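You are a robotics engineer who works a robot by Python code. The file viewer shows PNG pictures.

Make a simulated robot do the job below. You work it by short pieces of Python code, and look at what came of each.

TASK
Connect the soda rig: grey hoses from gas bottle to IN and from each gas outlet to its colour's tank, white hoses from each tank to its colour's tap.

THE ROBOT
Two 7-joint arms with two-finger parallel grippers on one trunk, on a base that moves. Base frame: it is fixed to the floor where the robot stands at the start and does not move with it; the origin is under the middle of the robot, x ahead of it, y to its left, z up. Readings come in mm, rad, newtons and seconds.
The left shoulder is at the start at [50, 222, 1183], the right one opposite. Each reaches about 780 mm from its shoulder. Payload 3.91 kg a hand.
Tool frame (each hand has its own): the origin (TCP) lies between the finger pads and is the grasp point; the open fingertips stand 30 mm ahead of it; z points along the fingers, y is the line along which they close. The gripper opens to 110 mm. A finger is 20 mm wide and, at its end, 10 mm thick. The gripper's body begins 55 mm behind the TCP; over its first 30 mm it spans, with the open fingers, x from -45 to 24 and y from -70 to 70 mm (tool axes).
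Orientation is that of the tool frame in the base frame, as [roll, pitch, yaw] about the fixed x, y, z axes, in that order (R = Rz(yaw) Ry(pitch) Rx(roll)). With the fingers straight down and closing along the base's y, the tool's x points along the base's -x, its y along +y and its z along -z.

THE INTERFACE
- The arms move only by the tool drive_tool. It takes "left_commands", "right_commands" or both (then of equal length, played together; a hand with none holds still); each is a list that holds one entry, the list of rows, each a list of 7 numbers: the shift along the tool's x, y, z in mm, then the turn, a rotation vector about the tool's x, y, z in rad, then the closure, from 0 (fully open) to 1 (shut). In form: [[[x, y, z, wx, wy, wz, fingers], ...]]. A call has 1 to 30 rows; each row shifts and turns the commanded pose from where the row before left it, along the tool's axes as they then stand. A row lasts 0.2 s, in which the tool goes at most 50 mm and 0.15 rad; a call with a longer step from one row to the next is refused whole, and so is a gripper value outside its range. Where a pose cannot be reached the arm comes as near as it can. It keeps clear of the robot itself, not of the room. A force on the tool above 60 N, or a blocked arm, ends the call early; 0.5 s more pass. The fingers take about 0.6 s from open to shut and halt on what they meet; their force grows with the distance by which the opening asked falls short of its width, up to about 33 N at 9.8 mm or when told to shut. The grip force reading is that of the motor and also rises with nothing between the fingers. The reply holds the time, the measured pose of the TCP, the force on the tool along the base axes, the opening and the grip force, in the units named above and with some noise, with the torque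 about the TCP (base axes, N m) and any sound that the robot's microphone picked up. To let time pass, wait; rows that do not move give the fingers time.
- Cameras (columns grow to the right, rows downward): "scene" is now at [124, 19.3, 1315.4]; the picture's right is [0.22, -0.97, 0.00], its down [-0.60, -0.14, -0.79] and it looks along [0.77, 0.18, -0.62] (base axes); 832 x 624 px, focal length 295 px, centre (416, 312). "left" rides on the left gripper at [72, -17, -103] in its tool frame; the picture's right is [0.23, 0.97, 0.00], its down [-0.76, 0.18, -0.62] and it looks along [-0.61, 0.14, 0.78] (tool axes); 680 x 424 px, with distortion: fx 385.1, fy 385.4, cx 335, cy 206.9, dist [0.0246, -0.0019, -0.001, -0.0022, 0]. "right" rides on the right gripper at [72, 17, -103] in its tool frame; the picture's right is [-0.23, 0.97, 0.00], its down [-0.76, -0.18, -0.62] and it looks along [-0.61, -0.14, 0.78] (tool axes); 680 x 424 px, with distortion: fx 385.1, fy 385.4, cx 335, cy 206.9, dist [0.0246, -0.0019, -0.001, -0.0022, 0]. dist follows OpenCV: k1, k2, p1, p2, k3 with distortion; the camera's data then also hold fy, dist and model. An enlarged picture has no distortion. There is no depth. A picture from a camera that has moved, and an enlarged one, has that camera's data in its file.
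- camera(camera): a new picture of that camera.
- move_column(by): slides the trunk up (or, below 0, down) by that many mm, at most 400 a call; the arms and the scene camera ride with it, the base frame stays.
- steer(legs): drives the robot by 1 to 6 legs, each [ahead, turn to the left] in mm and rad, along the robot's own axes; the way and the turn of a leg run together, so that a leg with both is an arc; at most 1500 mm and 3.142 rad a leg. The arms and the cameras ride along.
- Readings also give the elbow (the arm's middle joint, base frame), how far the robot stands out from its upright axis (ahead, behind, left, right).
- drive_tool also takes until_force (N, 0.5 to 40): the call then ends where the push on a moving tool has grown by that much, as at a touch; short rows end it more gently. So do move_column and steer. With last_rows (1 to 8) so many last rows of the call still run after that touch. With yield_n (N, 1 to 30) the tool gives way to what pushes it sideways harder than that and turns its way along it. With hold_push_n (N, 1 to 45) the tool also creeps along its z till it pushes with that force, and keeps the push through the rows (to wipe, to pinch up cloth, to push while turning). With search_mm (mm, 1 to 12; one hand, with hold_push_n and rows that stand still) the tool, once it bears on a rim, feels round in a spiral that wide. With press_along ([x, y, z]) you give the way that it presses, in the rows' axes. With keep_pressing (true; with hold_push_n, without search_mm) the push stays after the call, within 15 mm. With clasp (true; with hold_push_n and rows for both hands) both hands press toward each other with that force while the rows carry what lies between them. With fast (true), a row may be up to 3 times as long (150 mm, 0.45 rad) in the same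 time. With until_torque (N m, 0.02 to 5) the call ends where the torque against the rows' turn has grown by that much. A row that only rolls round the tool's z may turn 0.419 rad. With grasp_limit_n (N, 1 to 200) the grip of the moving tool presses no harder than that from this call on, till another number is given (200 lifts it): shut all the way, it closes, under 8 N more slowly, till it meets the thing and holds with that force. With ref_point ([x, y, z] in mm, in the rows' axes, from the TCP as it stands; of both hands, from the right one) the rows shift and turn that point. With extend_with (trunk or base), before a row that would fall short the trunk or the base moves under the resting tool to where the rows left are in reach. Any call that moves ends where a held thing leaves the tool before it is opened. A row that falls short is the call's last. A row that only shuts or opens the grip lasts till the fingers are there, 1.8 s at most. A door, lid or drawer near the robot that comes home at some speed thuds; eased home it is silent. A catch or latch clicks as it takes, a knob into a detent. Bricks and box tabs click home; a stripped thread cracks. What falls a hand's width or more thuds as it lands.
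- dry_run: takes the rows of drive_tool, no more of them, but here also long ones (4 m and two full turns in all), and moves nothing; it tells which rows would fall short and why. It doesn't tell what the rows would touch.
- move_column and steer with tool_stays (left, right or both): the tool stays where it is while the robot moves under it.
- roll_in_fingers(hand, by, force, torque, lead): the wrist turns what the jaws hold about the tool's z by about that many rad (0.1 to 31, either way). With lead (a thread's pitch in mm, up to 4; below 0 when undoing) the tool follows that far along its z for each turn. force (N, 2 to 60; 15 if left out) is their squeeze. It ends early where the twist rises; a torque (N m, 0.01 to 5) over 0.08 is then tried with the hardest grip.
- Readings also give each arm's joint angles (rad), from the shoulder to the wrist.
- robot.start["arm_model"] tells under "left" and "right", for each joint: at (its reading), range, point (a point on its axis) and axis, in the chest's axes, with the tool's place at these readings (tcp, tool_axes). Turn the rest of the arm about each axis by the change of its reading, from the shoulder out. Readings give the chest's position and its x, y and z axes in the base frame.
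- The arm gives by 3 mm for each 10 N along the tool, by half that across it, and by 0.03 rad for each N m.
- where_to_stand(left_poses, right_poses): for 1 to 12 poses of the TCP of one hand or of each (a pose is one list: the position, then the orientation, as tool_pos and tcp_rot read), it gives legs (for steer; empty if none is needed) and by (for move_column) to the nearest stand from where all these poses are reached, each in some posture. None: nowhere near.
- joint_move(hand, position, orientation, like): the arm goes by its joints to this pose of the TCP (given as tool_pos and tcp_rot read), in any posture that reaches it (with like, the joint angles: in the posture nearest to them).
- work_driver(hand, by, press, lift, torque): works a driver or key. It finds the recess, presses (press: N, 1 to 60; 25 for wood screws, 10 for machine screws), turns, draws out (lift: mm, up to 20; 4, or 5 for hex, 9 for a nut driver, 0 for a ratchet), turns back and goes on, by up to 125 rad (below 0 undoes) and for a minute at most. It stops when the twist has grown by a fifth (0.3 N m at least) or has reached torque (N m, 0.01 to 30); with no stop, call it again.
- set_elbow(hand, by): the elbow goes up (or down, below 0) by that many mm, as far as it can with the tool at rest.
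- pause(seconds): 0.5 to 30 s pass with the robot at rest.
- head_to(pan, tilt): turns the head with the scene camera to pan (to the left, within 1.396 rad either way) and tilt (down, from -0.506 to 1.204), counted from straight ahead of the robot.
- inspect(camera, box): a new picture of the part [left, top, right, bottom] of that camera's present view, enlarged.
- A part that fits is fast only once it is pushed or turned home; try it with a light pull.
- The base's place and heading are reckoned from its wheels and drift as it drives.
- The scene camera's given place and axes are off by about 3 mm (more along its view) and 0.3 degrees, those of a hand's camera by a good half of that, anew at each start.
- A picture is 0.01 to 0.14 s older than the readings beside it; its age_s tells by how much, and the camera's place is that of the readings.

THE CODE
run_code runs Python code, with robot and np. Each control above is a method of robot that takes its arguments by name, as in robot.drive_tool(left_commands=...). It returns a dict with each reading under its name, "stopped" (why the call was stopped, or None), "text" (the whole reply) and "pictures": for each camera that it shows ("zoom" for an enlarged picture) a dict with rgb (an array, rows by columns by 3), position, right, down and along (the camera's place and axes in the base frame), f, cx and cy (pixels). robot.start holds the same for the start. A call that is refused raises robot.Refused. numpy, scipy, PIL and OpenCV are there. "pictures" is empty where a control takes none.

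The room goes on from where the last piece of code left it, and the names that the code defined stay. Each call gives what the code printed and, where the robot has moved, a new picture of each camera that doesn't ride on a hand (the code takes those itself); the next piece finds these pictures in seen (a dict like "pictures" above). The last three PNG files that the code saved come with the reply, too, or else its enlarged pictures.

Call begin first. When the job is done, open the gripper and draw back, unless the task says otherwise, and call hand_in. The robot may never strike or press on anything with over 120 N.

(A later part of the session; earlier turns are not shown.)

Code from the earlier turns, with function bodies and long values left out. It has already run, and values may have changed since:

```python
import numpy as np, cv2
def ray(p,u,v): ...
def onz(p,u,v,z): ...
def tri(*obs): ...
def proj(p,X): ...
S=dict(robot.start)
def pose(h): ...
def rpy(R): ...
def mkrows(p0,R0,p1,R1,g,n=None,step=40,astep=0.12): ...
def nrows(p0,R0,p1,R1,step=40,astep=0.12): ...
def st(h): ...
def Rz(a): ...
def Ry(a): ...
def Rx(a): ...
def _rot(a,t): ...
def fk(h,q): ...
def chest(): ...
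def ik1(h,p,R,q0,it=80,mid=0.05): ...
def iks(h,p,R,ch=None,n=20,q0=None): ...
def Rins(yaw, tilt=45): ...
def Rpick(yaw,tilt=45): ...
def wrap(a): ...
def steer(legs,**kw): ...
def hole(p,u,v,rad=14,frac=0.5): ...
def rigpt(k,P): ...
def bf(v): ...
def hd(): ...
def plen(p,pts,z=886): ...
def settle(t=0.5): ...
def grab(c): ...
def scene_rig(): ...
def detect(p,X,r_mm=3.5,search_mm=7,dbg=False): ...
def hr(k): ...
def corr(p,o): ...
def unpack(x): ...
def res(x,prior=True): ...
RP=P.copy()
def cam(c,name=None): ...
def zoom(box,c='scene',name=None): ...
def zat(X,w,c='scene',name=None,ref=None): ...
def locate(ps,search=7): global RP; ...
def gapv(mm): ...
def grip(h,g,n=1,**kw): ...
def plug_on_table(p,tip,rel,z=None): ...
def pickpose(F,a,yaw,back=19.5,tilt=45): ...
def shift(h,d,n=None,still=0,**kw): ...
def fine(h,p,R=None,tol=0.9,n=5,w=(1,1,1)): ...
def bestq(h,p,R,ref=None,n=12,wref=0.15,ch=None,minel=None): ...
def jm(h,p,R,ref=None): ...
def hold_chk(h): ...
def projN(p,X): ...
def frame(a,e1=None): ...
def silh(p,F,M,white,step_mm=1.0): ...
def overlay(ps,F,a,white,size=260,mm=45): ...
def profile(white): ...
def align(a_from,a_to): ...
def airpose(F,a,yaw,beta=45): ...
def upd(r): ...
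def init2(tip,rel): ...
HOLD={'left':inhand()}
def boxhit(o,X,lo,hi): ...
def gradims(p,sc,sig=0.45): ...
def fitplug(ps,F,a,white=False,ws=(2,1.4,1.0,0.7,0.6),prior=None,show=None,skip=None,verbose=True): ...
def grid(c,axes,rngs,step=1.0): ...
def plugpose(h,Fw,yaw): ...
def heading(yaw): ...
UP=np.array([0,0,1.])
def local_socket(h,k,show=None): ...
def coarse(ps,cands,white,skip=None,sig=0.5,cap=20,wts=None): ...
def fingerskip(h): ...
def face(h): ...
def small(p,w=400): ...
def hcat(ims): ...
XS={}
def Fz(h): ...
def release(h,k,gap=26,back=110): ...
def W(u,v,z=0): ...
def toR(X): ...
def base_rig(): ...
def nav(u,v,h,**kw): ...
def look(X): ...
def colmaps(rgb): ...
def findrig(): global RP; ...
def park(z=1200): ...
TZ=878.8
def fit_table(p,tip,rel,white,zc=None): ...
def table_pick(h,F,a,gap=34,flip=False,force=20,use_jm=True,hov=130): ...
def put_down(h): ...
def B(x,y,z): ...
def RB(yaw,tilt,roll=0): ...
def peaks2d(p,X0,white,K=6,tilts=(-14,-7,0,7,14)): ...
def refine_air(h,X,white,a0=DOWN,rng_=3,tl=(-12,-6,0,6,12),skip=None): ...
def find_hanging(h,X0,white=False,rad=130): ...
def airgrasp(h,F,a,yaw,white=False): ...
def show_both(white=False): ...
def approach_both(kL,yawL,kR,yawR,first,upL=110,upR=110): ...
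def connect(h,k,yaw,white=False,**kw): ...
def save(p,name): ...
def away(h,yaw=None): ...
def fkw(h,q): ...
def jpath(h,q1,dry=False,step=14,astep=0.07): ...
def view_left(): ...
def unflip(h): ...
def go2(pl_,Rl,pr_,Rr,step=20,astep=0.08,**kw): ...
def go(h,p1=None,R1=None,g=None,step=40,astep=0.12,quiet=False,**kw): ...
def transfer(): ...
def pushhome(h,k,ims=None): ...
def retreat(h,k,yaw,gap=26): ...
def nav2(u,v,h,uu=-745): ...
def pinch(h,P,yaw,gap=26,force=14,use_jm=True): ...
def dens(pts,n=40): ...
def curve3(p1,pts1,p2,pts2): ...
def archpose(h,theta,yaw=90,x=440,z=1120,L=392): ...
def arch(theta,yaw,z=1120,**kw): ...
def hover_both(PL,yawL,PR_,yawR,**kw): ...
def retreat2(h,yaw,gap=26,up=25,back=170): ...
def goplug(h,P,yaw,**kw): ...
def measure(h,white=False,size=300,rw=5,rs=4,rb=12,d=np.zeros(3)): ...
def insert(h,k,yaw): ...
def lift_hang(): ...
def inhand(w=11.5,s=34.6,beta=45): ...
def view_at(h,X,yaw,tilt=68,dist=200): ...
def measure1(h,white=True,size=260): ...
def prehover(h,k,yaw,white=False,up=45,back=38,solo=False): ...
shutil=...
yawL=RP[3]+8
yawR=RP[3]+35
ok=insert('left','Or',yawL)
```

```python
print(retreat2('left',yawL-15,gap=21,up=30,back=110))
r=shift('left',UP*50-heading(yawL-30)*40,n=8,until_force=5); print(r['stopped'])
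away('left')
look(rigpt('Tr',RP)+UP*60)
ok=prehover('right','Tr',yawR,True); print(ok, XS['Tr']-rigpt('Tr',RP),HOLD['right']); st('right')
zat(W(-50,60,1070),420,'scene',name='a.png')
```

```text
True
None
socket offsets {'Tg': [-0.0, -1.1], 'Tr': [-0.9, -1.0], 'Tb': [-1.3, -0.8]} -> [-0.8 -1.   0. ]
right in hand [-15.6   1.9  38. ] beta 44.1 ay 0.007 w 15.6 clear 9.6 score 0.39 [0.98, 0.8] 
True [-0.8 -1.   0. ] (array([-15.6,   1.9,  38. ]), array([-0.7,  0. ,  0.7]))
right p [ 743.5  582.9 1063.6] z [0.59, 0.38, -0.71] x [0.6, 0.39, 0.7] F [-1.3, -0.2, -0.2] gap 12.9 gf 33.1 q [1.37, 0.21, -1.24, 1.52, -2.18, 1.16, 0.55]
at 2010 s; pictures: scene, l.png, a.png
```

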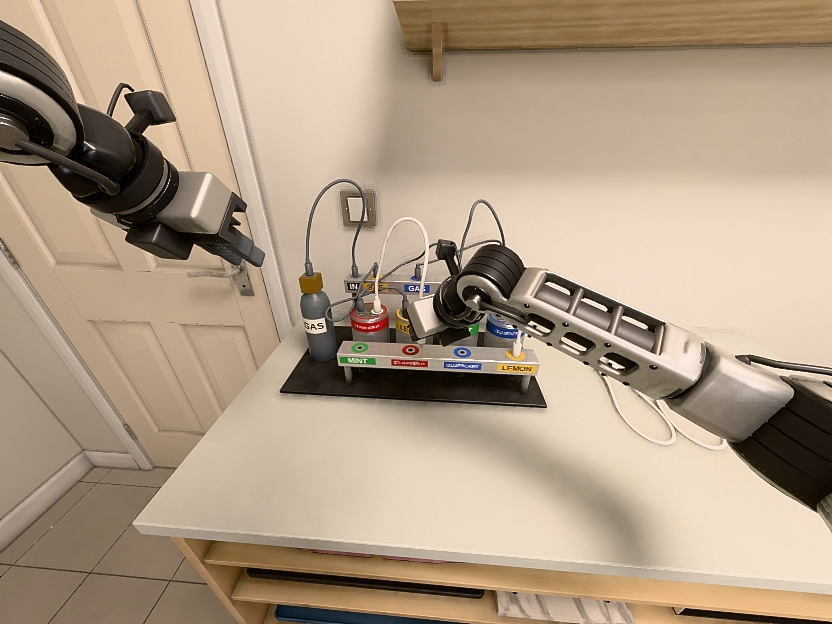

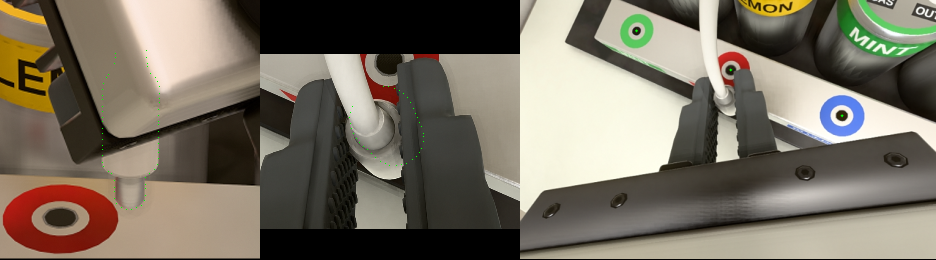

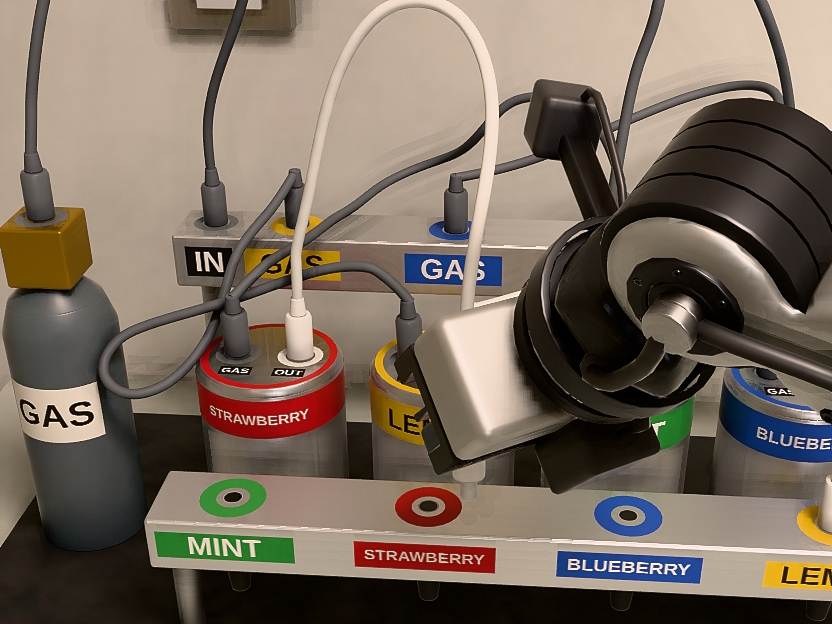

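```python
HOLD['right']=(np.array([-15.8,0,33.5]),HOLD['right'][1])
view_at('left',face('right')+UP*5,RP[3]-55,tilt=60,dist=260); st('left')
save(cam('left')['rgb'],'a.png')
```

```text
left p [ 729.1  661.6 1137.8] z [0.48, -0.72, -0.51] x [0.28, -0.42, 0.86] F [0.2, 0.4, -0.5] gap 20.7 gf 0.0 q [1.74, 1.09, -1.58, 1.92, -1.45, 0.63, 0.0]
at 2012 s; pictures: scene, a.png
```

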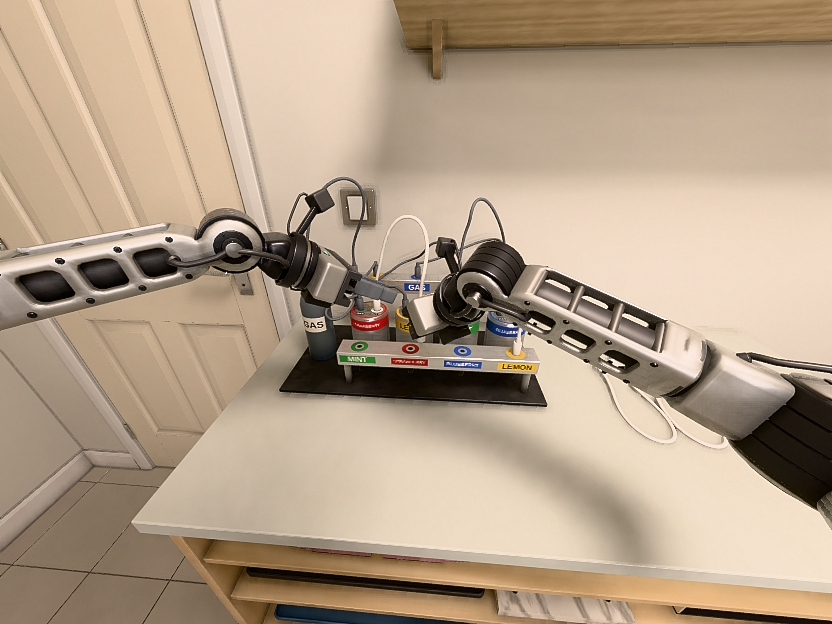

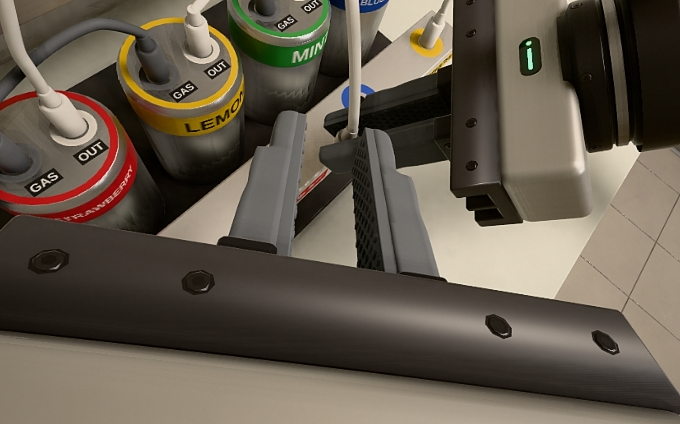

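```python
p,R=pose('left'); shift('left',-R[:,2]*80,n=6,until_force=5); away('left')
def measure2(h,white=True,size=330,d=np.zeros(3),rw=5,rs=4,wts=[2,1]):
    settle(); p,R=pose(h); Ft,at=HOLD[h]; Ft=Ft*[1,0,1]; pt=p-d; F=pt+R@Ft; a=R@at; wt=np.array([at[2],0,-at[0]])
    z=zat(F-a*10,90,'scene'); zl=zat(F+d-a*10,70,h); zl['position']=zl['position']-d; sk0=fingerskip(h)
    def sk(q,X): return sk0({'position':q['position']+d},X+d)
    F2,a2,s=coarse([z,zl],[(a,grid(F,[R@wt,a,R[:,1]],[rw,rs,0.5],0.5))],white,sk,wts=wts,cap=10,sig=0.4)
    Ft2=R.T@(F2-pt); print(h,'in hand',Ft2,'dw %.1f ds %.1f score %.2f'%((Ft2-Ft)@wt,(Ft2-Ft)@at,s)); HOLD[h]=(Ft2,at)
    return overlay([z,zl],F2,a,white,size=size,mm=35)
save(measure2('right',d=XS['Tr']-rigpt('Tr',RP)),'a.png')
```

```text
right in hand [-17.6  -0.5  31.1] dw -3.0 ds -0.5 score 0.41
at 2018 s; pictures: scene, a.png
```

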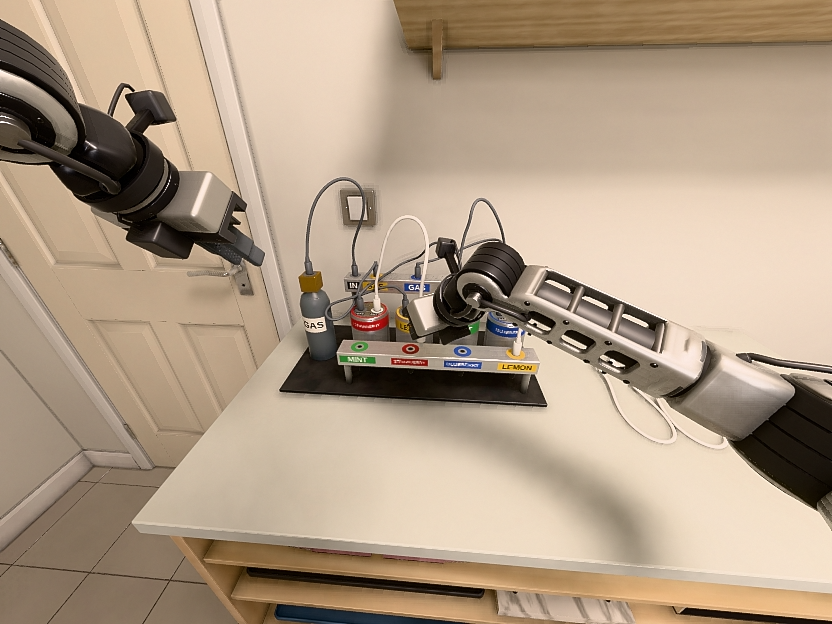

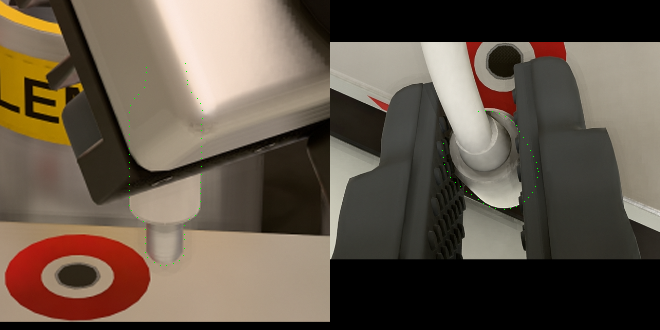

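```python
ok=insert('right','Tr',yawR); print(ok)
```

```text
hover [ 0.2  0.3 19.6] [-0.2, 0.3, 0.0]
entered [-0.6 -0.1  8.5] [-0.2, 0.3, 4.4]
  > heard: snap
['push z0.2 F9', 'pull z0.1 F0.1', 'pull z0.1 F-1.9', 'pull z0.2 F-6.5'] Tr SEATED
True
at 2034 s; pictures: scene, a.png
```

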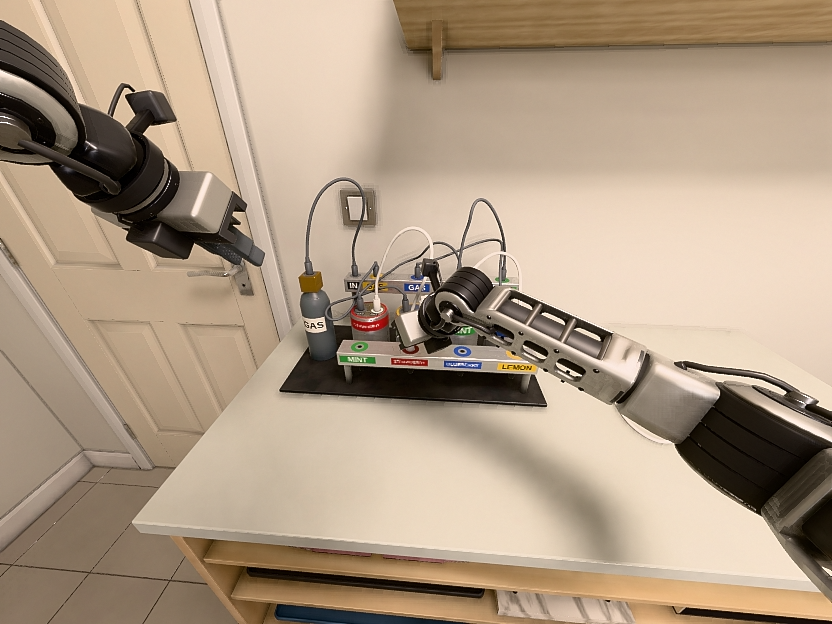

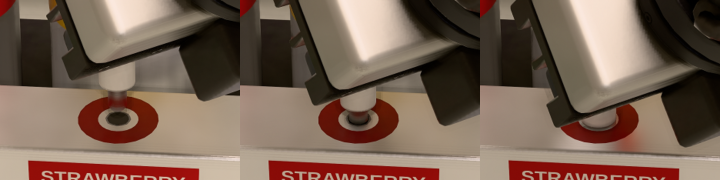

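```python
print(retreat2('right',yawR-10,gap=26,up=25,back=120))
r=shift('right',UP*90,n=7,until_force=5)
away('right'); st('right')
look(W(-50,-120,1000))
zat(W(-50,0,1070),520,'scene',name='a.png')
zw=zat(W(-50,-420,TZ),420,'scene',name='b.png')
```

```text
True
right p [ 568.9  222.7 1219.8] z [0.7, -0.1, -0.7] x [0.69, -0.11, 0.71] F [0.2, -0.7, 0.7] gap 25.7 gf 0.0 q [1.5, 1.23, -0.79, 2.16, -1.81, 1.68, 0.82]
at 2051 s; pictures: scene, a.png, b.png
```

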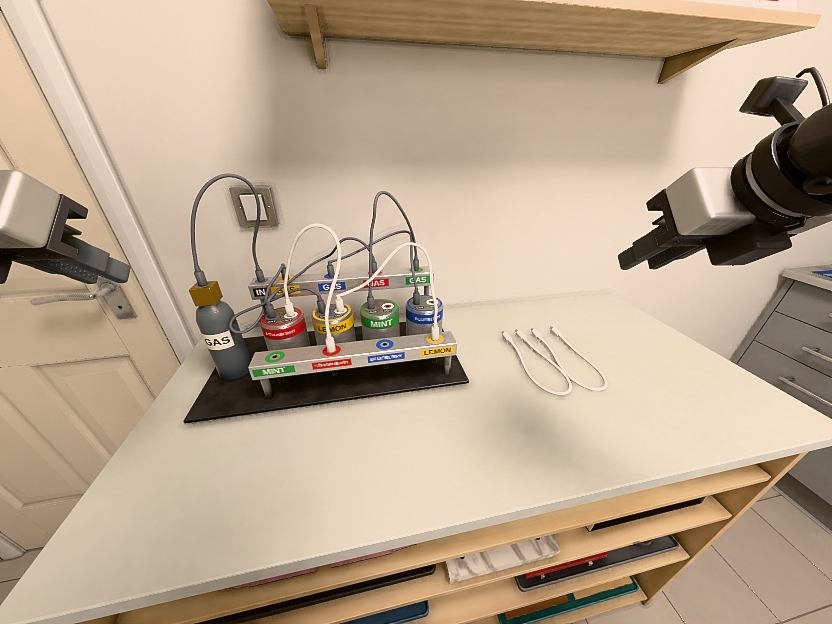

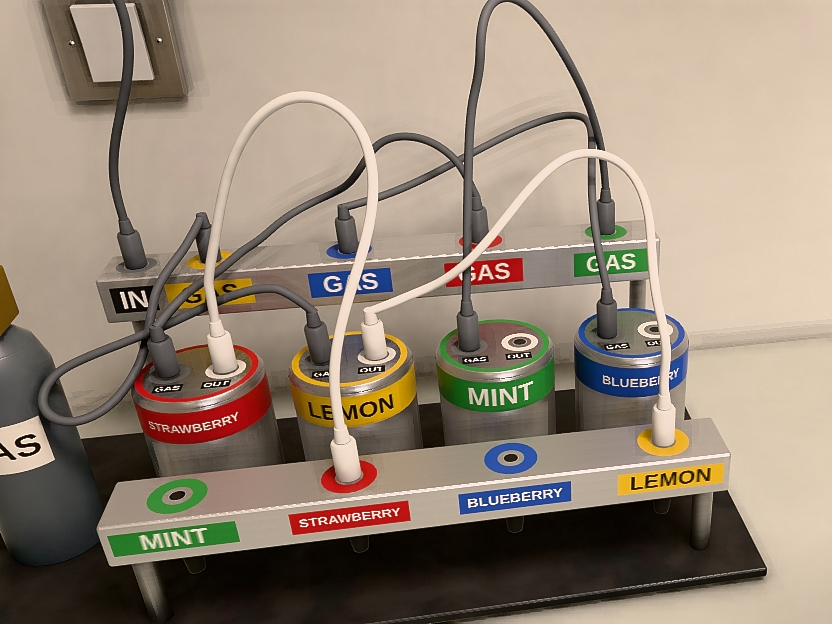

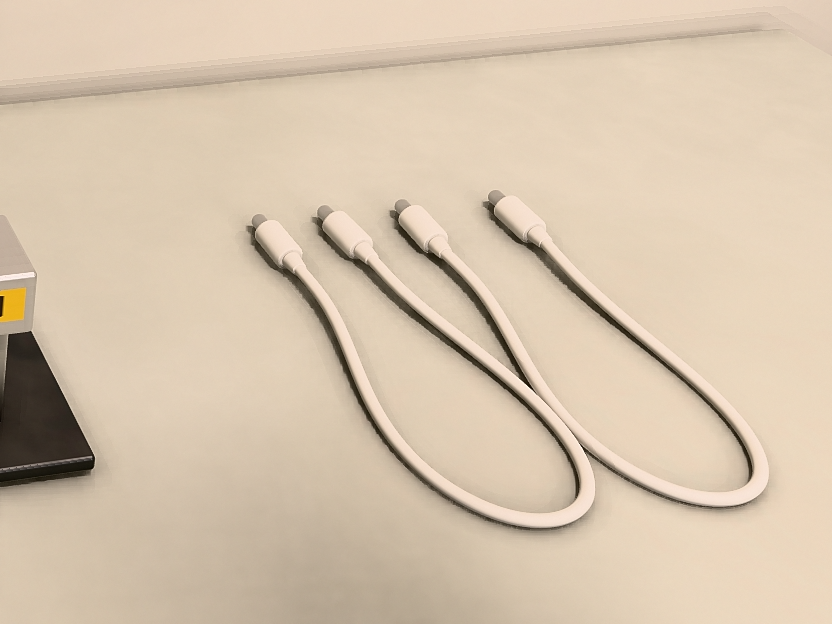

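```python
for n,(u,v) in dict(p1=(278,243),p2=(346,233),p3=(421,226),p4=(519,217),l1=(545,520),l2=(728,500),leg4=(600,300),leg1=(335,320)).items():
    print(n,toR(onz(zw,u,v,TZ+5)))
print(S.keys())
```

```text
p1 [  13.4 -375.3  883.8]
p2 [  15.2 -415.8  883.8]
p3 [  13.5 -459.4  883.8]
p4 [  11.3 -517.3  883.8]
l1 [-194.5 -392.4  883.8]
l2 [-199.1 -475.3  883.8]
leg4 [ -64.6 -512.3  883.8]
leg1 [ -54.  -372.6  883.8]
dict_keys(['stopped', 'text', 'clock', 'left_tool_pos', 'left_tcp_rot', 'left_ft_force', 'left_ft_torque', 'left_finger_gap', 'left_grasp_force', 'left_joint angles', 'left_elbow', 'right_tool_pos', 'right_tcp_rot', 'right_ft_force', 'right_ft_torque', 'right_finger_gap', 'right_grasp_force', 'right_joint angles', 'right_elbow', 'trunk travel left (down, up)', 'robot x, y, heading', 'stands out', 'chest position', 'chest axes', 'head pan, tilt', 'pictures', 'arm_model', 'left hand out of reach, approached as far as the arm can', "left joints allow a turn about the tool's z of", 'right hand out of reach, approached as far as the arm can', "right joints allow a turn about the tool's z of", 'left_mean force', 'right_mean force', 'stops so far', 'stopped in leg 1', 'stopped in row 11 (right hand)', 'heard', 'stopped in row 2 (right hand)', 'stopped in row 7 (right hand)', 'stopped in row 11 (left hand)', 'stopped in row 8 (right hand)', 'stopped in row 10 (right hand)', 'stopped in row 14 (right hand)', 'stopped in row 9 (right hand)', 'stopped in row 9 (left hand)', 'stopped in leg 2', 'stopped in row 8 (left hand)', 'stopped in row 7 (left hand)', 'stopped in row 14 (left hand)'])
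at 2051 s; pictures: none, as the robot has not moved
```

```python
print(chest(), S['stands out'], S['trunk travel left (down, up)'])
def chs(u,v,h,z=1183):
    c=W(u,v,z); return (c,Rz(h+RP[3])@Rz(-hd())@chest()[1])
for (u,v,h) in [(-670,-300,0),(-670,-310,10),(-670,-320,20),(-680,-320,30)]:
    out=[]
    for z in (909,1040):
        s=bestq('right',W(11,-517,z),Rins(RP[3],0),ch=chs(u,v,h),minel=1000)
        out.append(None if s is None else (round(s['m'],2),np.round(s['q'],2).tolist()))
    print(u,v,h,out)
```

```text
(array([ 191.4,  587.6, 1179.2]), array([[ 1. ,  0.2,  0. ],
       [-0.2,  1. ,  0. ],
       [ 0. ,  0. ,  1. ]])) [459.0, 293.0, 567.0, 568.0] [-420.0, 63.0]
-670 -300 0 [None, None]
-670 -310 10 [None, None]
-670 -320 20 [(0.47, [1.26, 0.67, -1.13, 0.69, -1.91, 1.54, 0.33]), (0.45, [1.86, 0.68, -2.12, 0.74, -1.15, 1.5, 0.34])]
-680 -320 30 [(0.47, [1.13, 0.98, -1.06, 0.91, -1.85, 1.53, 0.39]), (0.47, [1.93, 1.01, -2.07, 0.95, -1.31, 1.53, 0.41])]
at 2051 s; pictures: none, as the robot has not moved
```

```python
park()
nav2(-682,-320,27)
look(W(-50,0,1000)); findrig(); print(base_rig())
look(W(0,-480,TZ))
zh=zat(W(11,-505,TZ+7),160,'scene',name='a.png')
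for z in (909,1040):
    s=bestq('right',W(11,-517,z),Rins(RP[3],0),minel=1000); print(None if s is None else (round(s['m'],2),np.round(s['q'],2).tolist()))
```

```text
base [138.2, 593.5, -0.155] chest [139.2, 596.2, 1179.4]
base [107.5, 239.2, 0.406] chest [108.9, 238.4, 1179.6]
in rig frame [-763.2 -345.5   25.2]
base [193.0, 271.0, 0.401] chest [192.1, 271.5, 1178.0]
coarse rig [877.2 549.1   1.8  -2.9] score 5.4
rig [877.41, 549.34, 1.62, -2.98] 4 rms 0.18
(np.float64(-669.7564743020207), np.float64(-312.9527557065603), np.float64(25.957849399026873))
(0.45, [1.17, 0.9, -1.07, 0.9, -1.88, 1.56, 0.39])
(0.42, [1.83, 0.94, -1.87, 0.93, -1.4, 1.59, 0.42])
at 2069 s; pictures: scene, a.png
```

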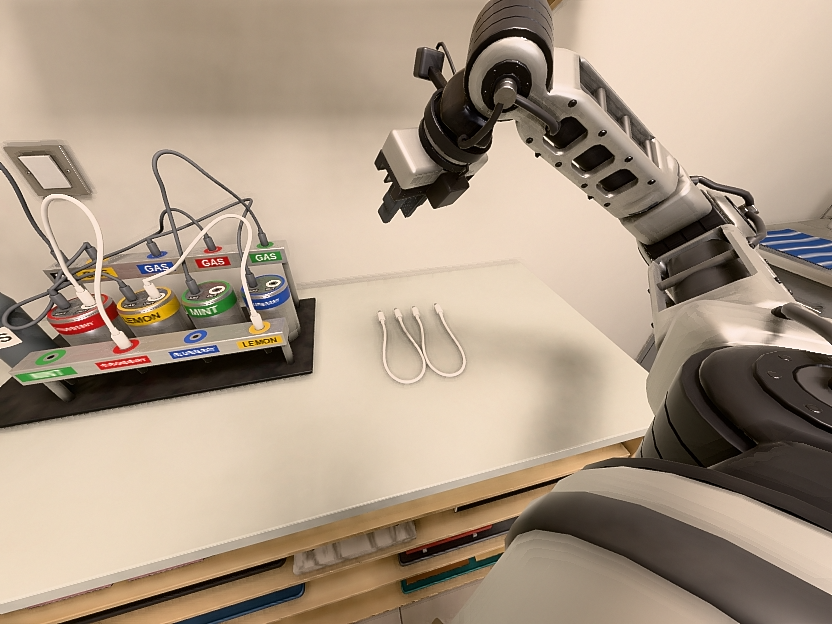

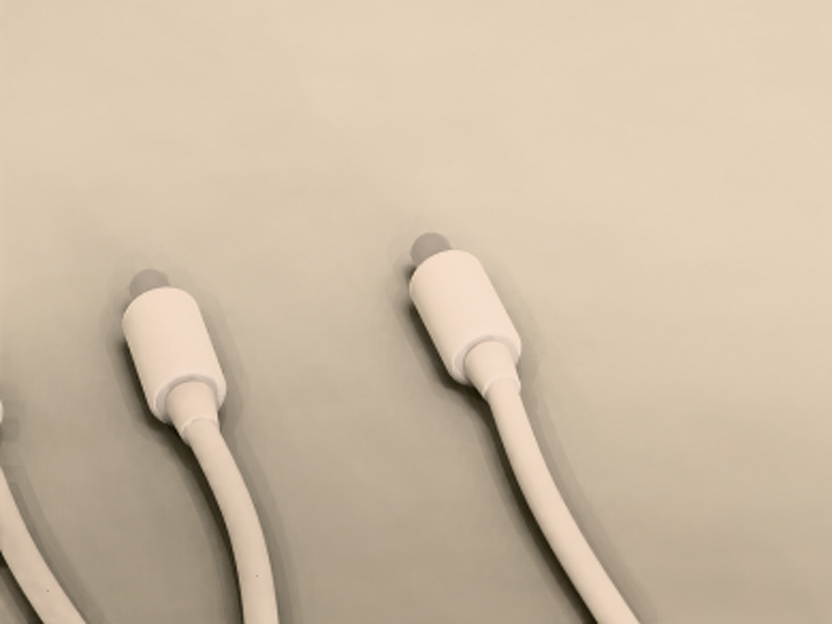

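```python
F1,a1,ov=fit_table(zh,(428,245),(502,392),True); save(ov,'b.png'); print(toR(F1),a1)
yw=np.degrees(np.arctan2(a1[1],a1[0])); C=F1-a1*13.5
r=go('right',np.array([C[0]-60,C[1],1070]),Rins(yw,10),step=20,quiet=True); st('right')
r=go('right',np.array([C[0],C[1],1000]),Rins(yw,0),step=15,quiet=True); st('right')
ok=table_pick('right',F1,a1,use_jm=False); print(ok)
```

```text
face [868.4  35.7 886.3] yaw -3.7 len 49.2
plug F [869.   35.5 885.9] a [0.997, -0.072, -0.029] inl [1.0]
[  18.3 -513.6  885.9] [ 1.  -0.1 -0. ]
right p [ 791.9   34.6 1071.6] z [0.17, -0.01, -0.99] x [0.98, -0.07, 0.17] F [-0.5, 0.1, 0.5] gap 25.7 gf 0.1 q [1.3, 1.22, -0.95, 1.55, -1.8, 1.81, 0.73]
right p [859.6  37.6 997.1] z [0.0, -0.0, -1.0] x [1.0, -0.07, 0.0] F [-0.1, 0.4, 0.1] gap 25.7 gf 0.1 q [1.32, 0.93, -1.03, 0.98, -1.89, 1.75, 0.45]
STOPPED: stopped in row 9 (right hand): the force on the tool changed by as much as was asked; the commanded pose now lies on the row's line, as far along as the tool go
touch at 910.9
right p [856.6  36.4 933.9] z [0.0, -0.0, -1.0] x [1.0, -0.07, 0.0] F [-0.4, -0.3, -0.5] gap 12.9 gf 19.2 q [1.18, 0.94, -1.04, 0.98, -1.88, 1.61, 0.45]
True
at 2084 s; pictures: scene, b.png, a.png
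```

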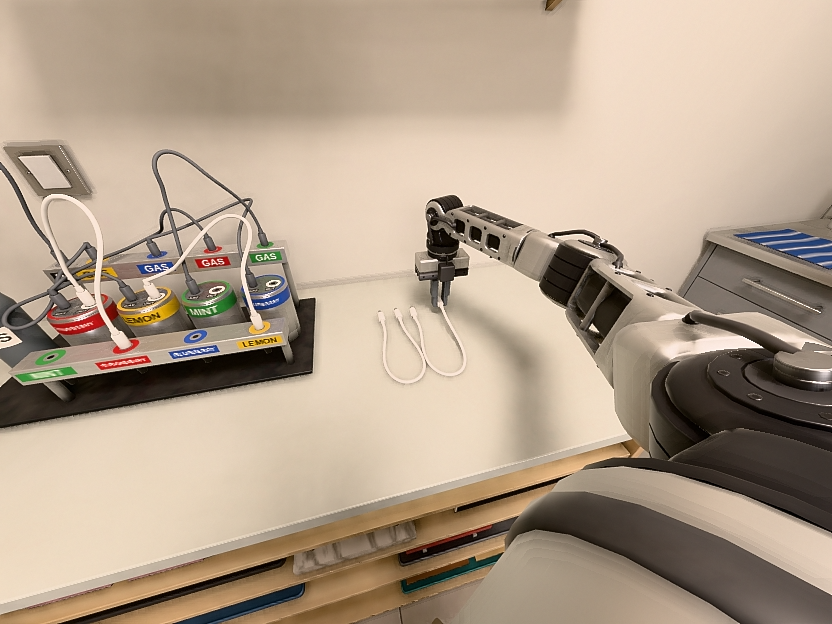

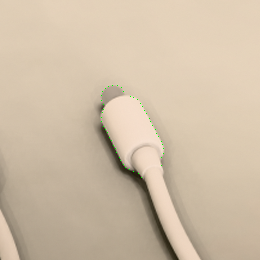

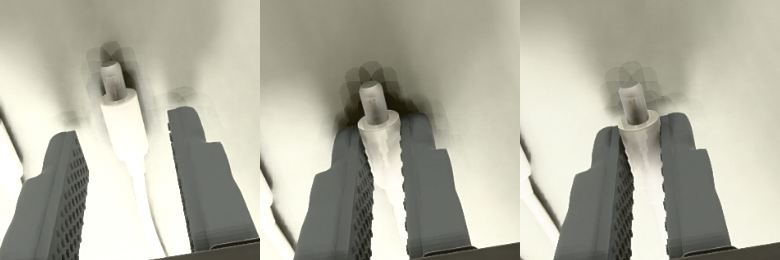

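```python
go('right',W(-50,-525,1050),Rins(RP[3]+5,25),step=10,astep=0.06,quiet=True); st('right')
go('right',W(-140,-510,1200),Rins(RP[3]+25,55),step=10,astep=0.06,quiet=True); st('right'); print(hold_chk('right'))
zat(W(-80,-450,1000),500,'scene',name='a.png')
```

```text
right p [ 799.3   27.2 1050.7] z [0.42, 0.02, -0.91] x [0.91, 0.02, 0.42] F [-1.0, -0.3, -0.4] gap 12.9 gf 18.9 q [1.13, 1.39, -0.92, 1.76, -1.88, 1.46, 0.7]
right p [ 714.8   47.7 1199.5] z [0.76, 0.31, -0.57] x [0.53, 0.22, 0.82] F [0.2, 0.7, -0.7] gap 12.9 gf 19.3 q [1.26, 1.88, -0.81, 2.23, -1.65, 1.01, 0.52]
True
at 2091 s; pictures: scene, a.png
```

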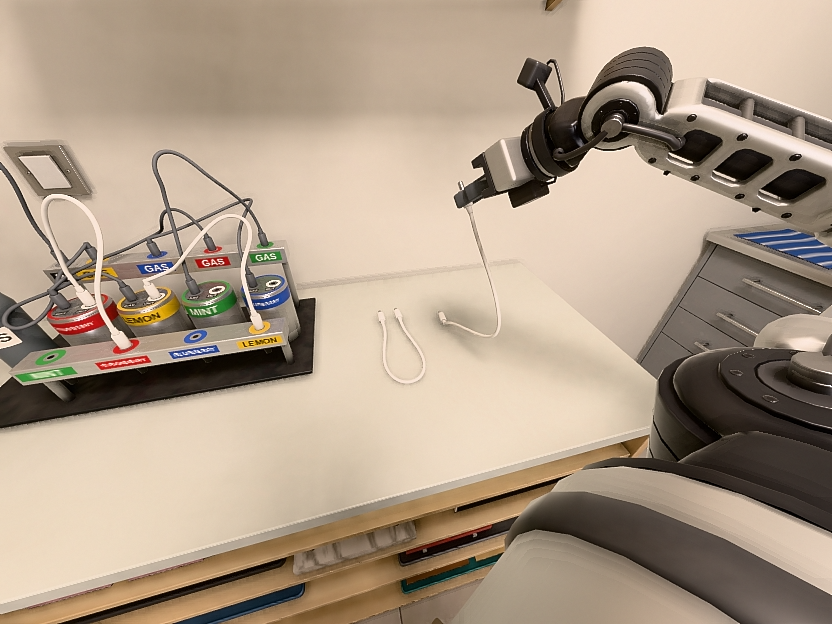

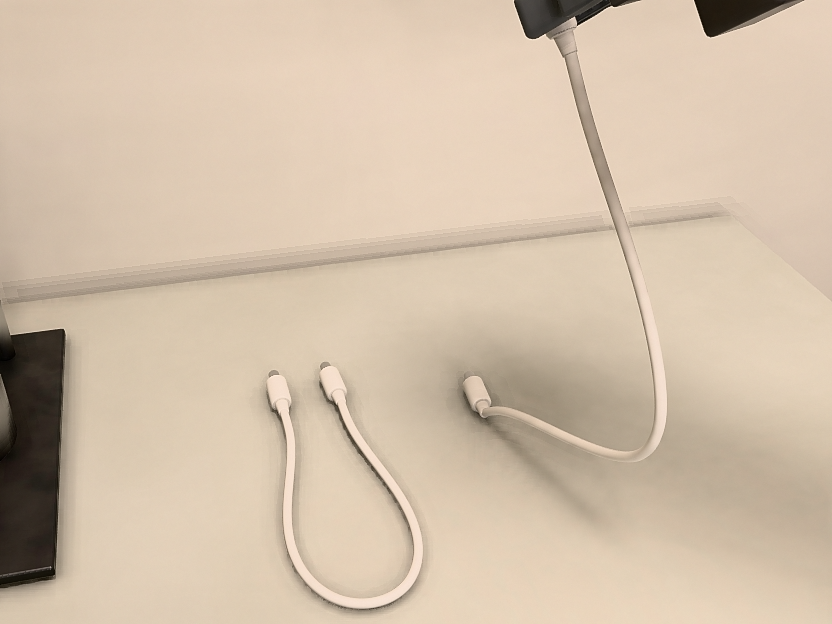

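```python
go('right',W(-200,-430,1340),Rins(RP[3]+50,78),step=10,astep=0.06,quiet=True); st('right')
go('right',B(440,-60,1390),RB(55,85),step=8,astep=0.05,quiet=True); st('right'); print(hold_chk('right'))
look(B(420,-30,1050))
```

```text
right p [ 652.4  128.  1340.3] z [0.67, 0.72, -0.21] x [0.14, 0.15, 0.98] F [-0.7, -0.3, -0.7] gap 12.9 gf 18.9 q [1.48, 1.74, -0.62, 2.2, -1.29, 0.89, 0.28]
right p [ 620.7  390.4 1389. ] z [0.21, 0.97, -0.09] x [0.02, 0.09, 1.0] F [-0.8, 0.7, -1.2] gap 12.9 gf 19.0 q [1.62, 0.77, -0.79, 1.96, -1.69, 0.89, 0.4]
True
at 2105 s; pictures: scene
```

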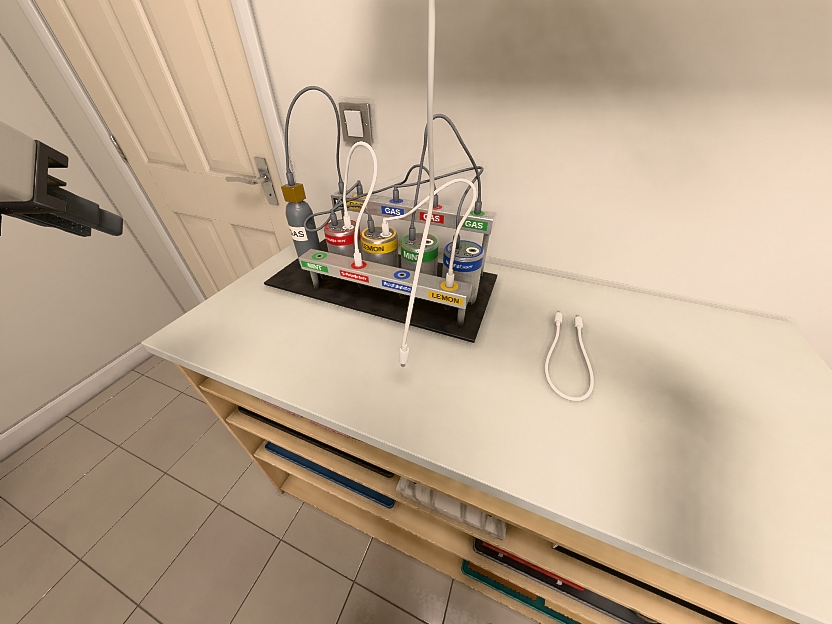

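```python
steer([[-55,0]])
go('left',B(410,90,1050),RB(-75,70),g=gapv(44),quiet=True); look(B(420,-30,970)); settle(10)
F,a=find_hanging('left',B(430,-30,970),True,rad=160)
```

```text
base [142.0, 252.2, 0.404] chest [141.7, 251.7, 1186.2]
found [542.6 381.5 973.1] score 1.73
plug F [541.8 381.7 961. ] a [0.007, -0.003, -1.0] inl [0.92, 0.82]
at 2125 s; pictures: scene, a.png
```

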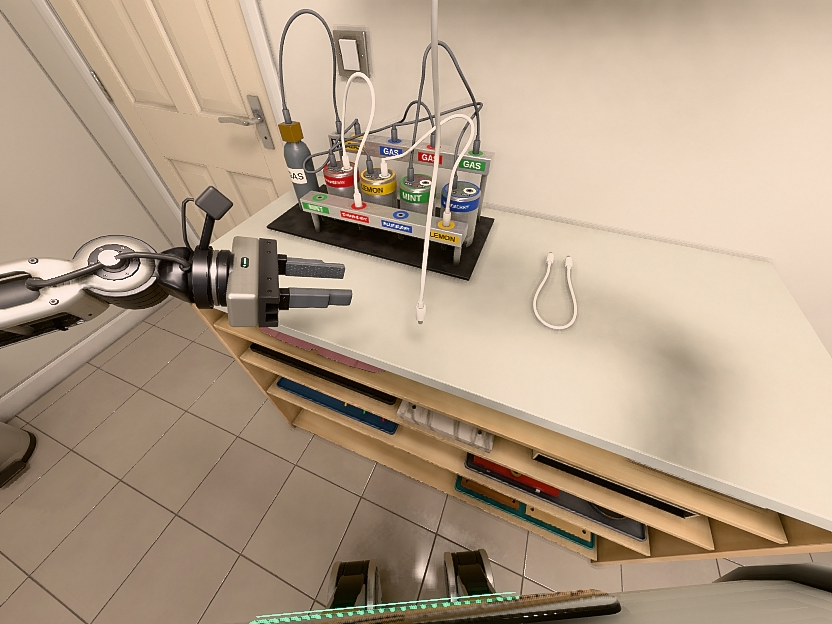

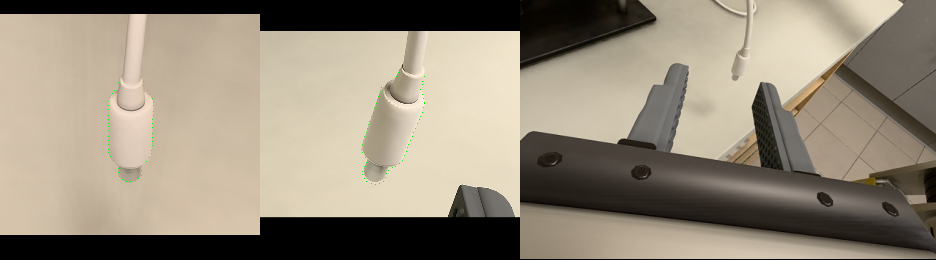

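```python
ok=airgrasp('left',F,a,hd()-55,True); print(ok)
if ok:
    shutil.copy('a.png','c.png')
    ok=transfer(); print(ok)
    if ok: F,a=find_hanging('right',B(450,-10,1030),True,rad=170)
```

```text
moved [-1.5  2.2] score 0.79
left p [532.2 387.3 995.5] z [0.6, -0.37, -0.71] x [0.6, -0.38, 0.71] F [0.3, -0.3, 0.4] gap 13.0 gf 32.9 q [1.52, 0.57, -1.74, 2.11, -2.28, 0.82, 0.86]
in hand [-17.7   2.1  31.1]
True
True
found [ 705.7  349.7 1023.9] score 1.66
plug F [ 705.4  352.3 1010.1] a [0.236, 0.248, -0.94] inl [0.72, 0.62]
at 2161 s; pictures: scene, c.png, a.png
```

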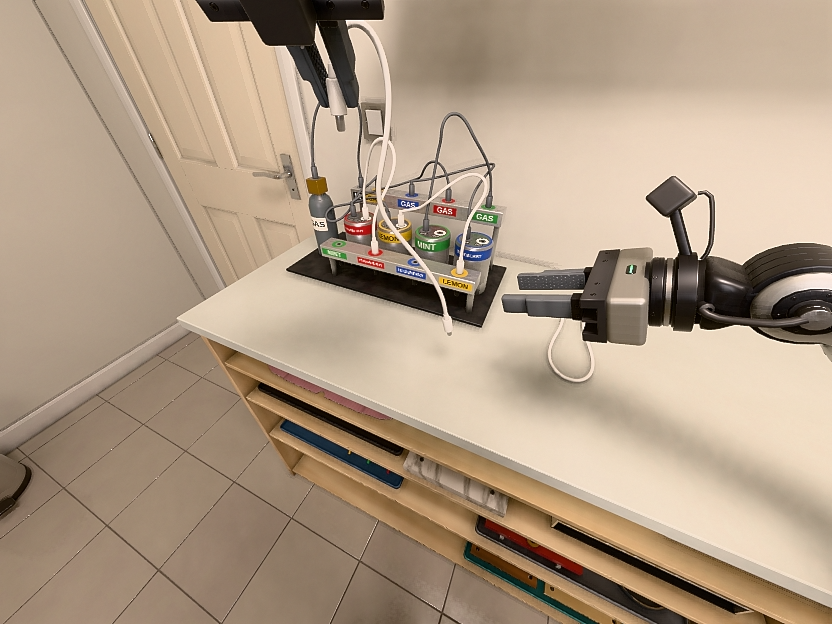

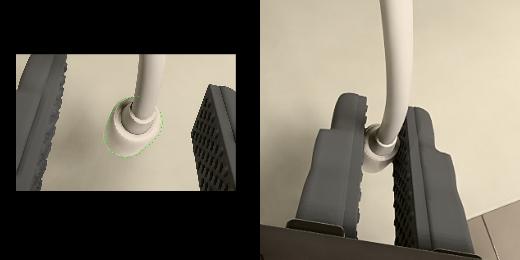

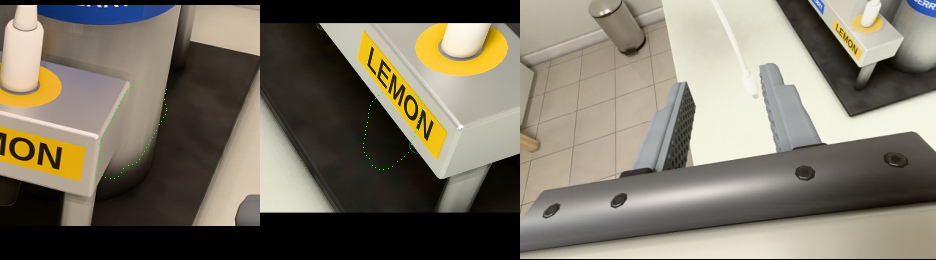

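```python
settle(2); ps=cam('scene'); pr=cam('right')
X,e=tri((ps,448,325),(pr,376,136)); print(X,e)
save(hcat([small(zat(X,200),500),small(zat(X,200,'right'),500)]),'b.png')
F,a,inl,ov=refine_air('right',X,True,rng_=6); save(ov,'a.png')
```

```text
[608.8 379.9 987.3] [1.1, 1.1]
plug F [611.7 378.6 975.5] a [0.114, -0.167, -0.979] inl [0.98, 0.93]
at 2168 s; pictures: scene, b.png, a.png
```

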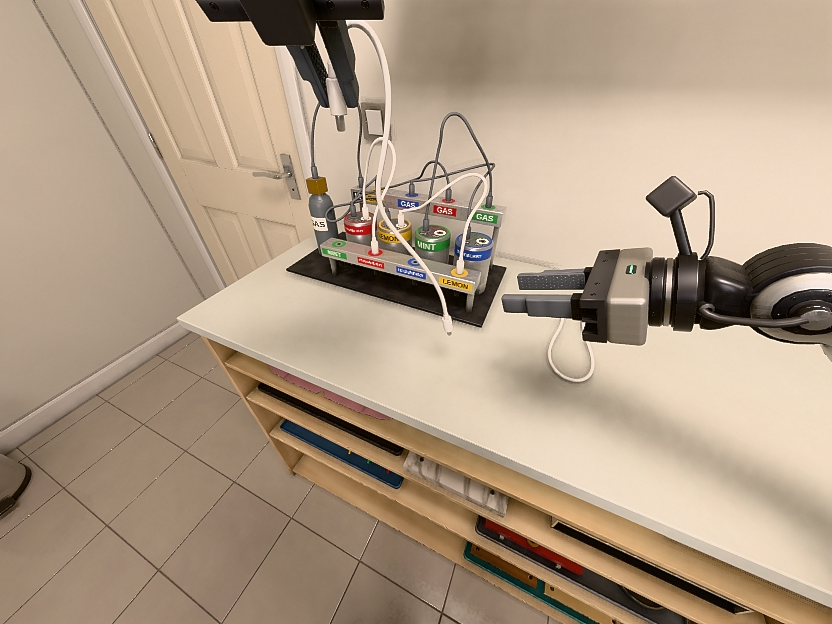

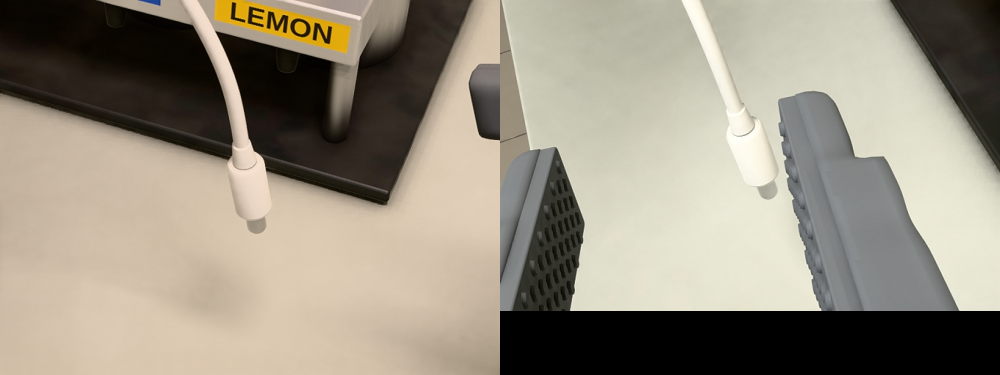

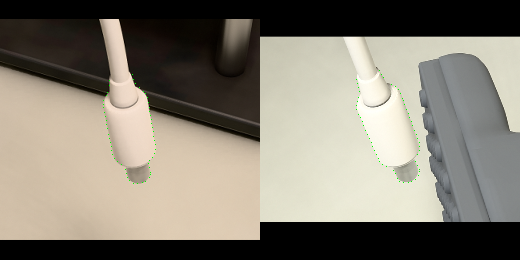

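```python
ok=airgrasp('right',F,a,hd()+35,True); print(ok)
if ok:
    shutil.copy('a.png','b.png'); H0=dict(HOLD)
    show_both(True)
```

```text
moved [-5.2  0.8] score 1.00
 moved [ 1.5 -0. ] score 1.00
right p [ 599.7  369.8 1010.1] z [0.46, 0.47, -0.75] x [0.3, 0.71, 0.63] F [-0.5, 0.2, 0.2] gap 13.1 gf 33.0 q [0.92, 0.56, -0.95, 2.12, -2.49, 1.54, 0.5]
in hand [-14.7  -0.2  33.1]
True
left in hand [-14.8  -2.3  30.5] beta 46.1 ay 0.010 w 11.4 clear 3.8 score 0.40 [0.98, 0.68] 
right in hand [-14.8   2.   34.4] beta 46.9 ay -0.003 w 14.3 clear 6.5 score 0.43 [0.96, 0.67]
at 2191 s; pictures: scene, b.png, a.png
```

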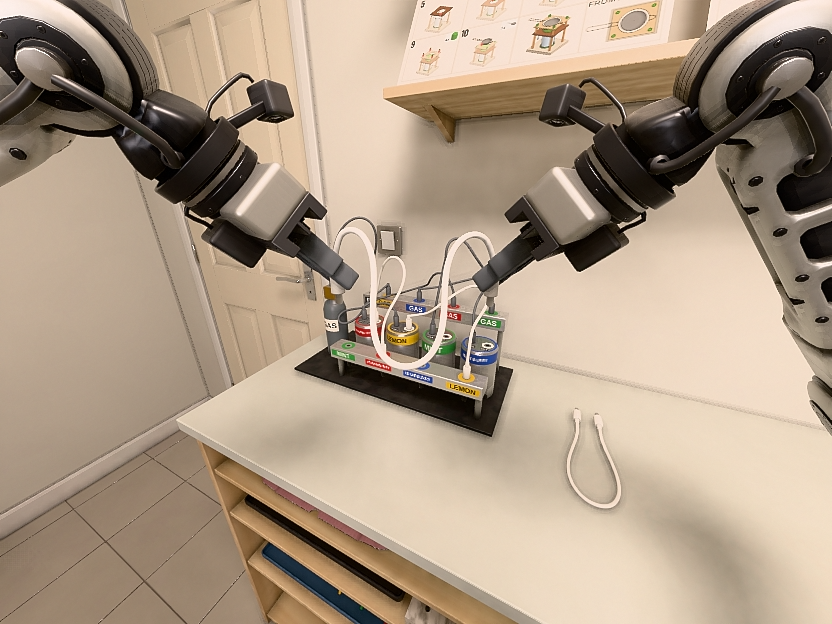

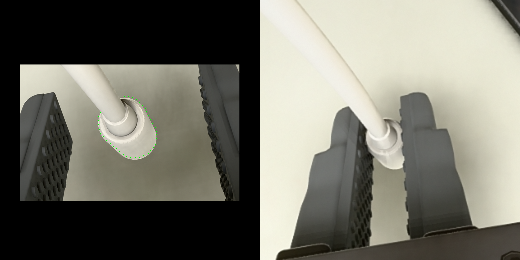

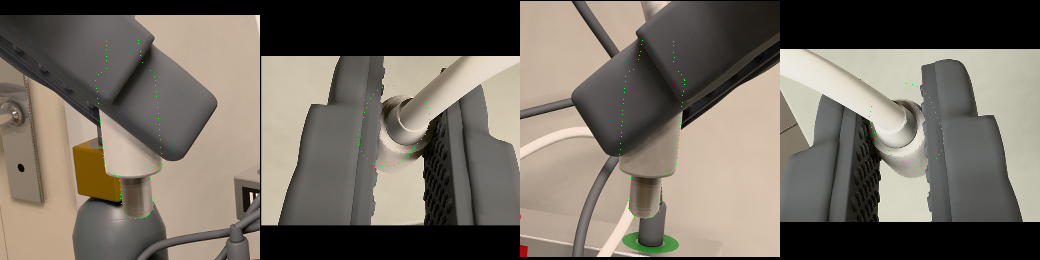

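```python
save(np.hstack([measure2('left',size=260),measure2('right',size=260)]),'a.png')
ok=go2(B(430,150,1270),RB(-45,45),B(430,-150,1270),RB(45,45),step=6,until_force=3); print(ok); st('left'); st('right')
```

```text
left in hand [-15.8  -0.5  29.4] dw -1.5 ds -0.0 score 0.41
right in hand [-15.5   0.5  33.7] dw -1.0 ds -0.0 score 0.41
True
left p [ 480.1  559.3 1270.9] z [0.66, -0.26, -0.71] x [0.66, -0.26, 0.71] F [-0.1, 0.2, 0.2] gap 12.9 gf 33.2 q [1.88, 0.98, -1.14, 1.95, -1.36, 1.38, 0.32]
right p [ 594.2  282.2 1270.7] z [0.27, 0.65, -0.71] x [0.26, 0.66, 0.71] F [0.1, 0.3, -0.6] gap 13.0 gf 33.0 q [1.5, 0.76, -0.61, 1.96, -1.57, 1.7, 0.35]
at 2195 s; pictures: scene, a.png
```

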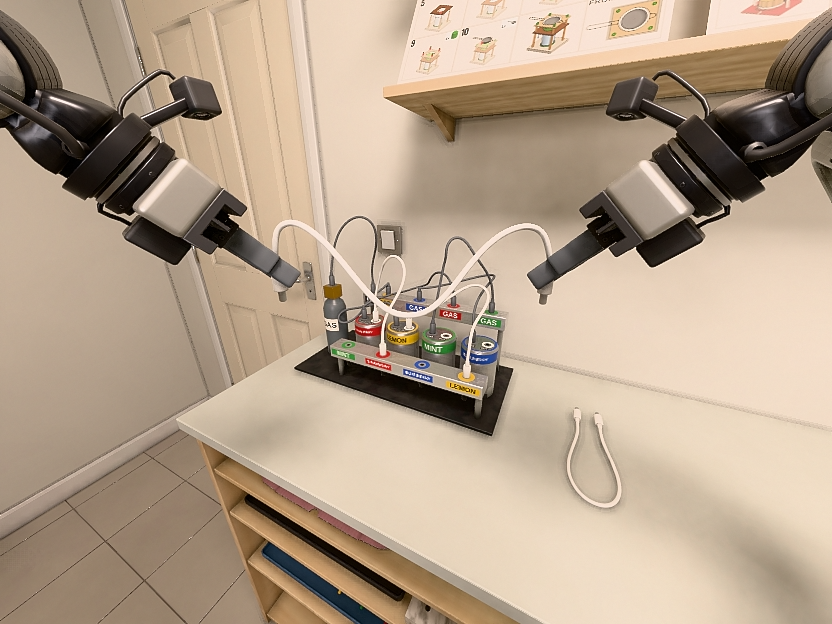

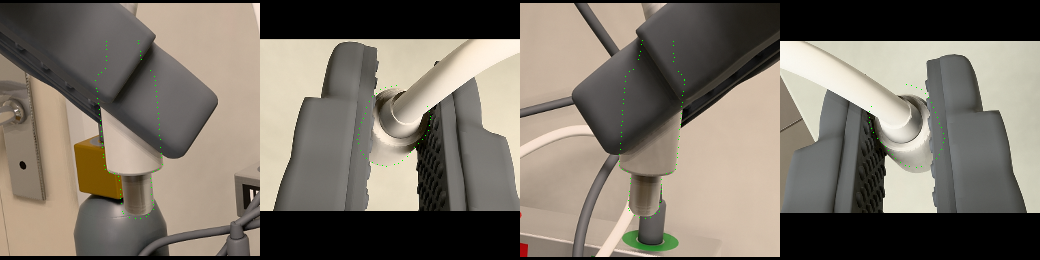

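```python
ims=[]
for y in (175,188):
    ok=go2(B(430,y,1270),RB(-45,45),B(430,-y,1270),RB(45,45),step=4,until_force=2); settle(1); print(ok,S['left_ft_force'],S['right_ft_force'])
    ims.append(cam('scene')['rgb'][120:380,180:650])
save(hcat(ims),'a.png')
```

```text
True [-0.7, -0.7, 0.4] [0.2, 0.2, 0.0]
True [-0.2, -0.7, -0.3] [-1.0, 1.5, 0.0]
at 2200 s; pictures: scene, a.png
```

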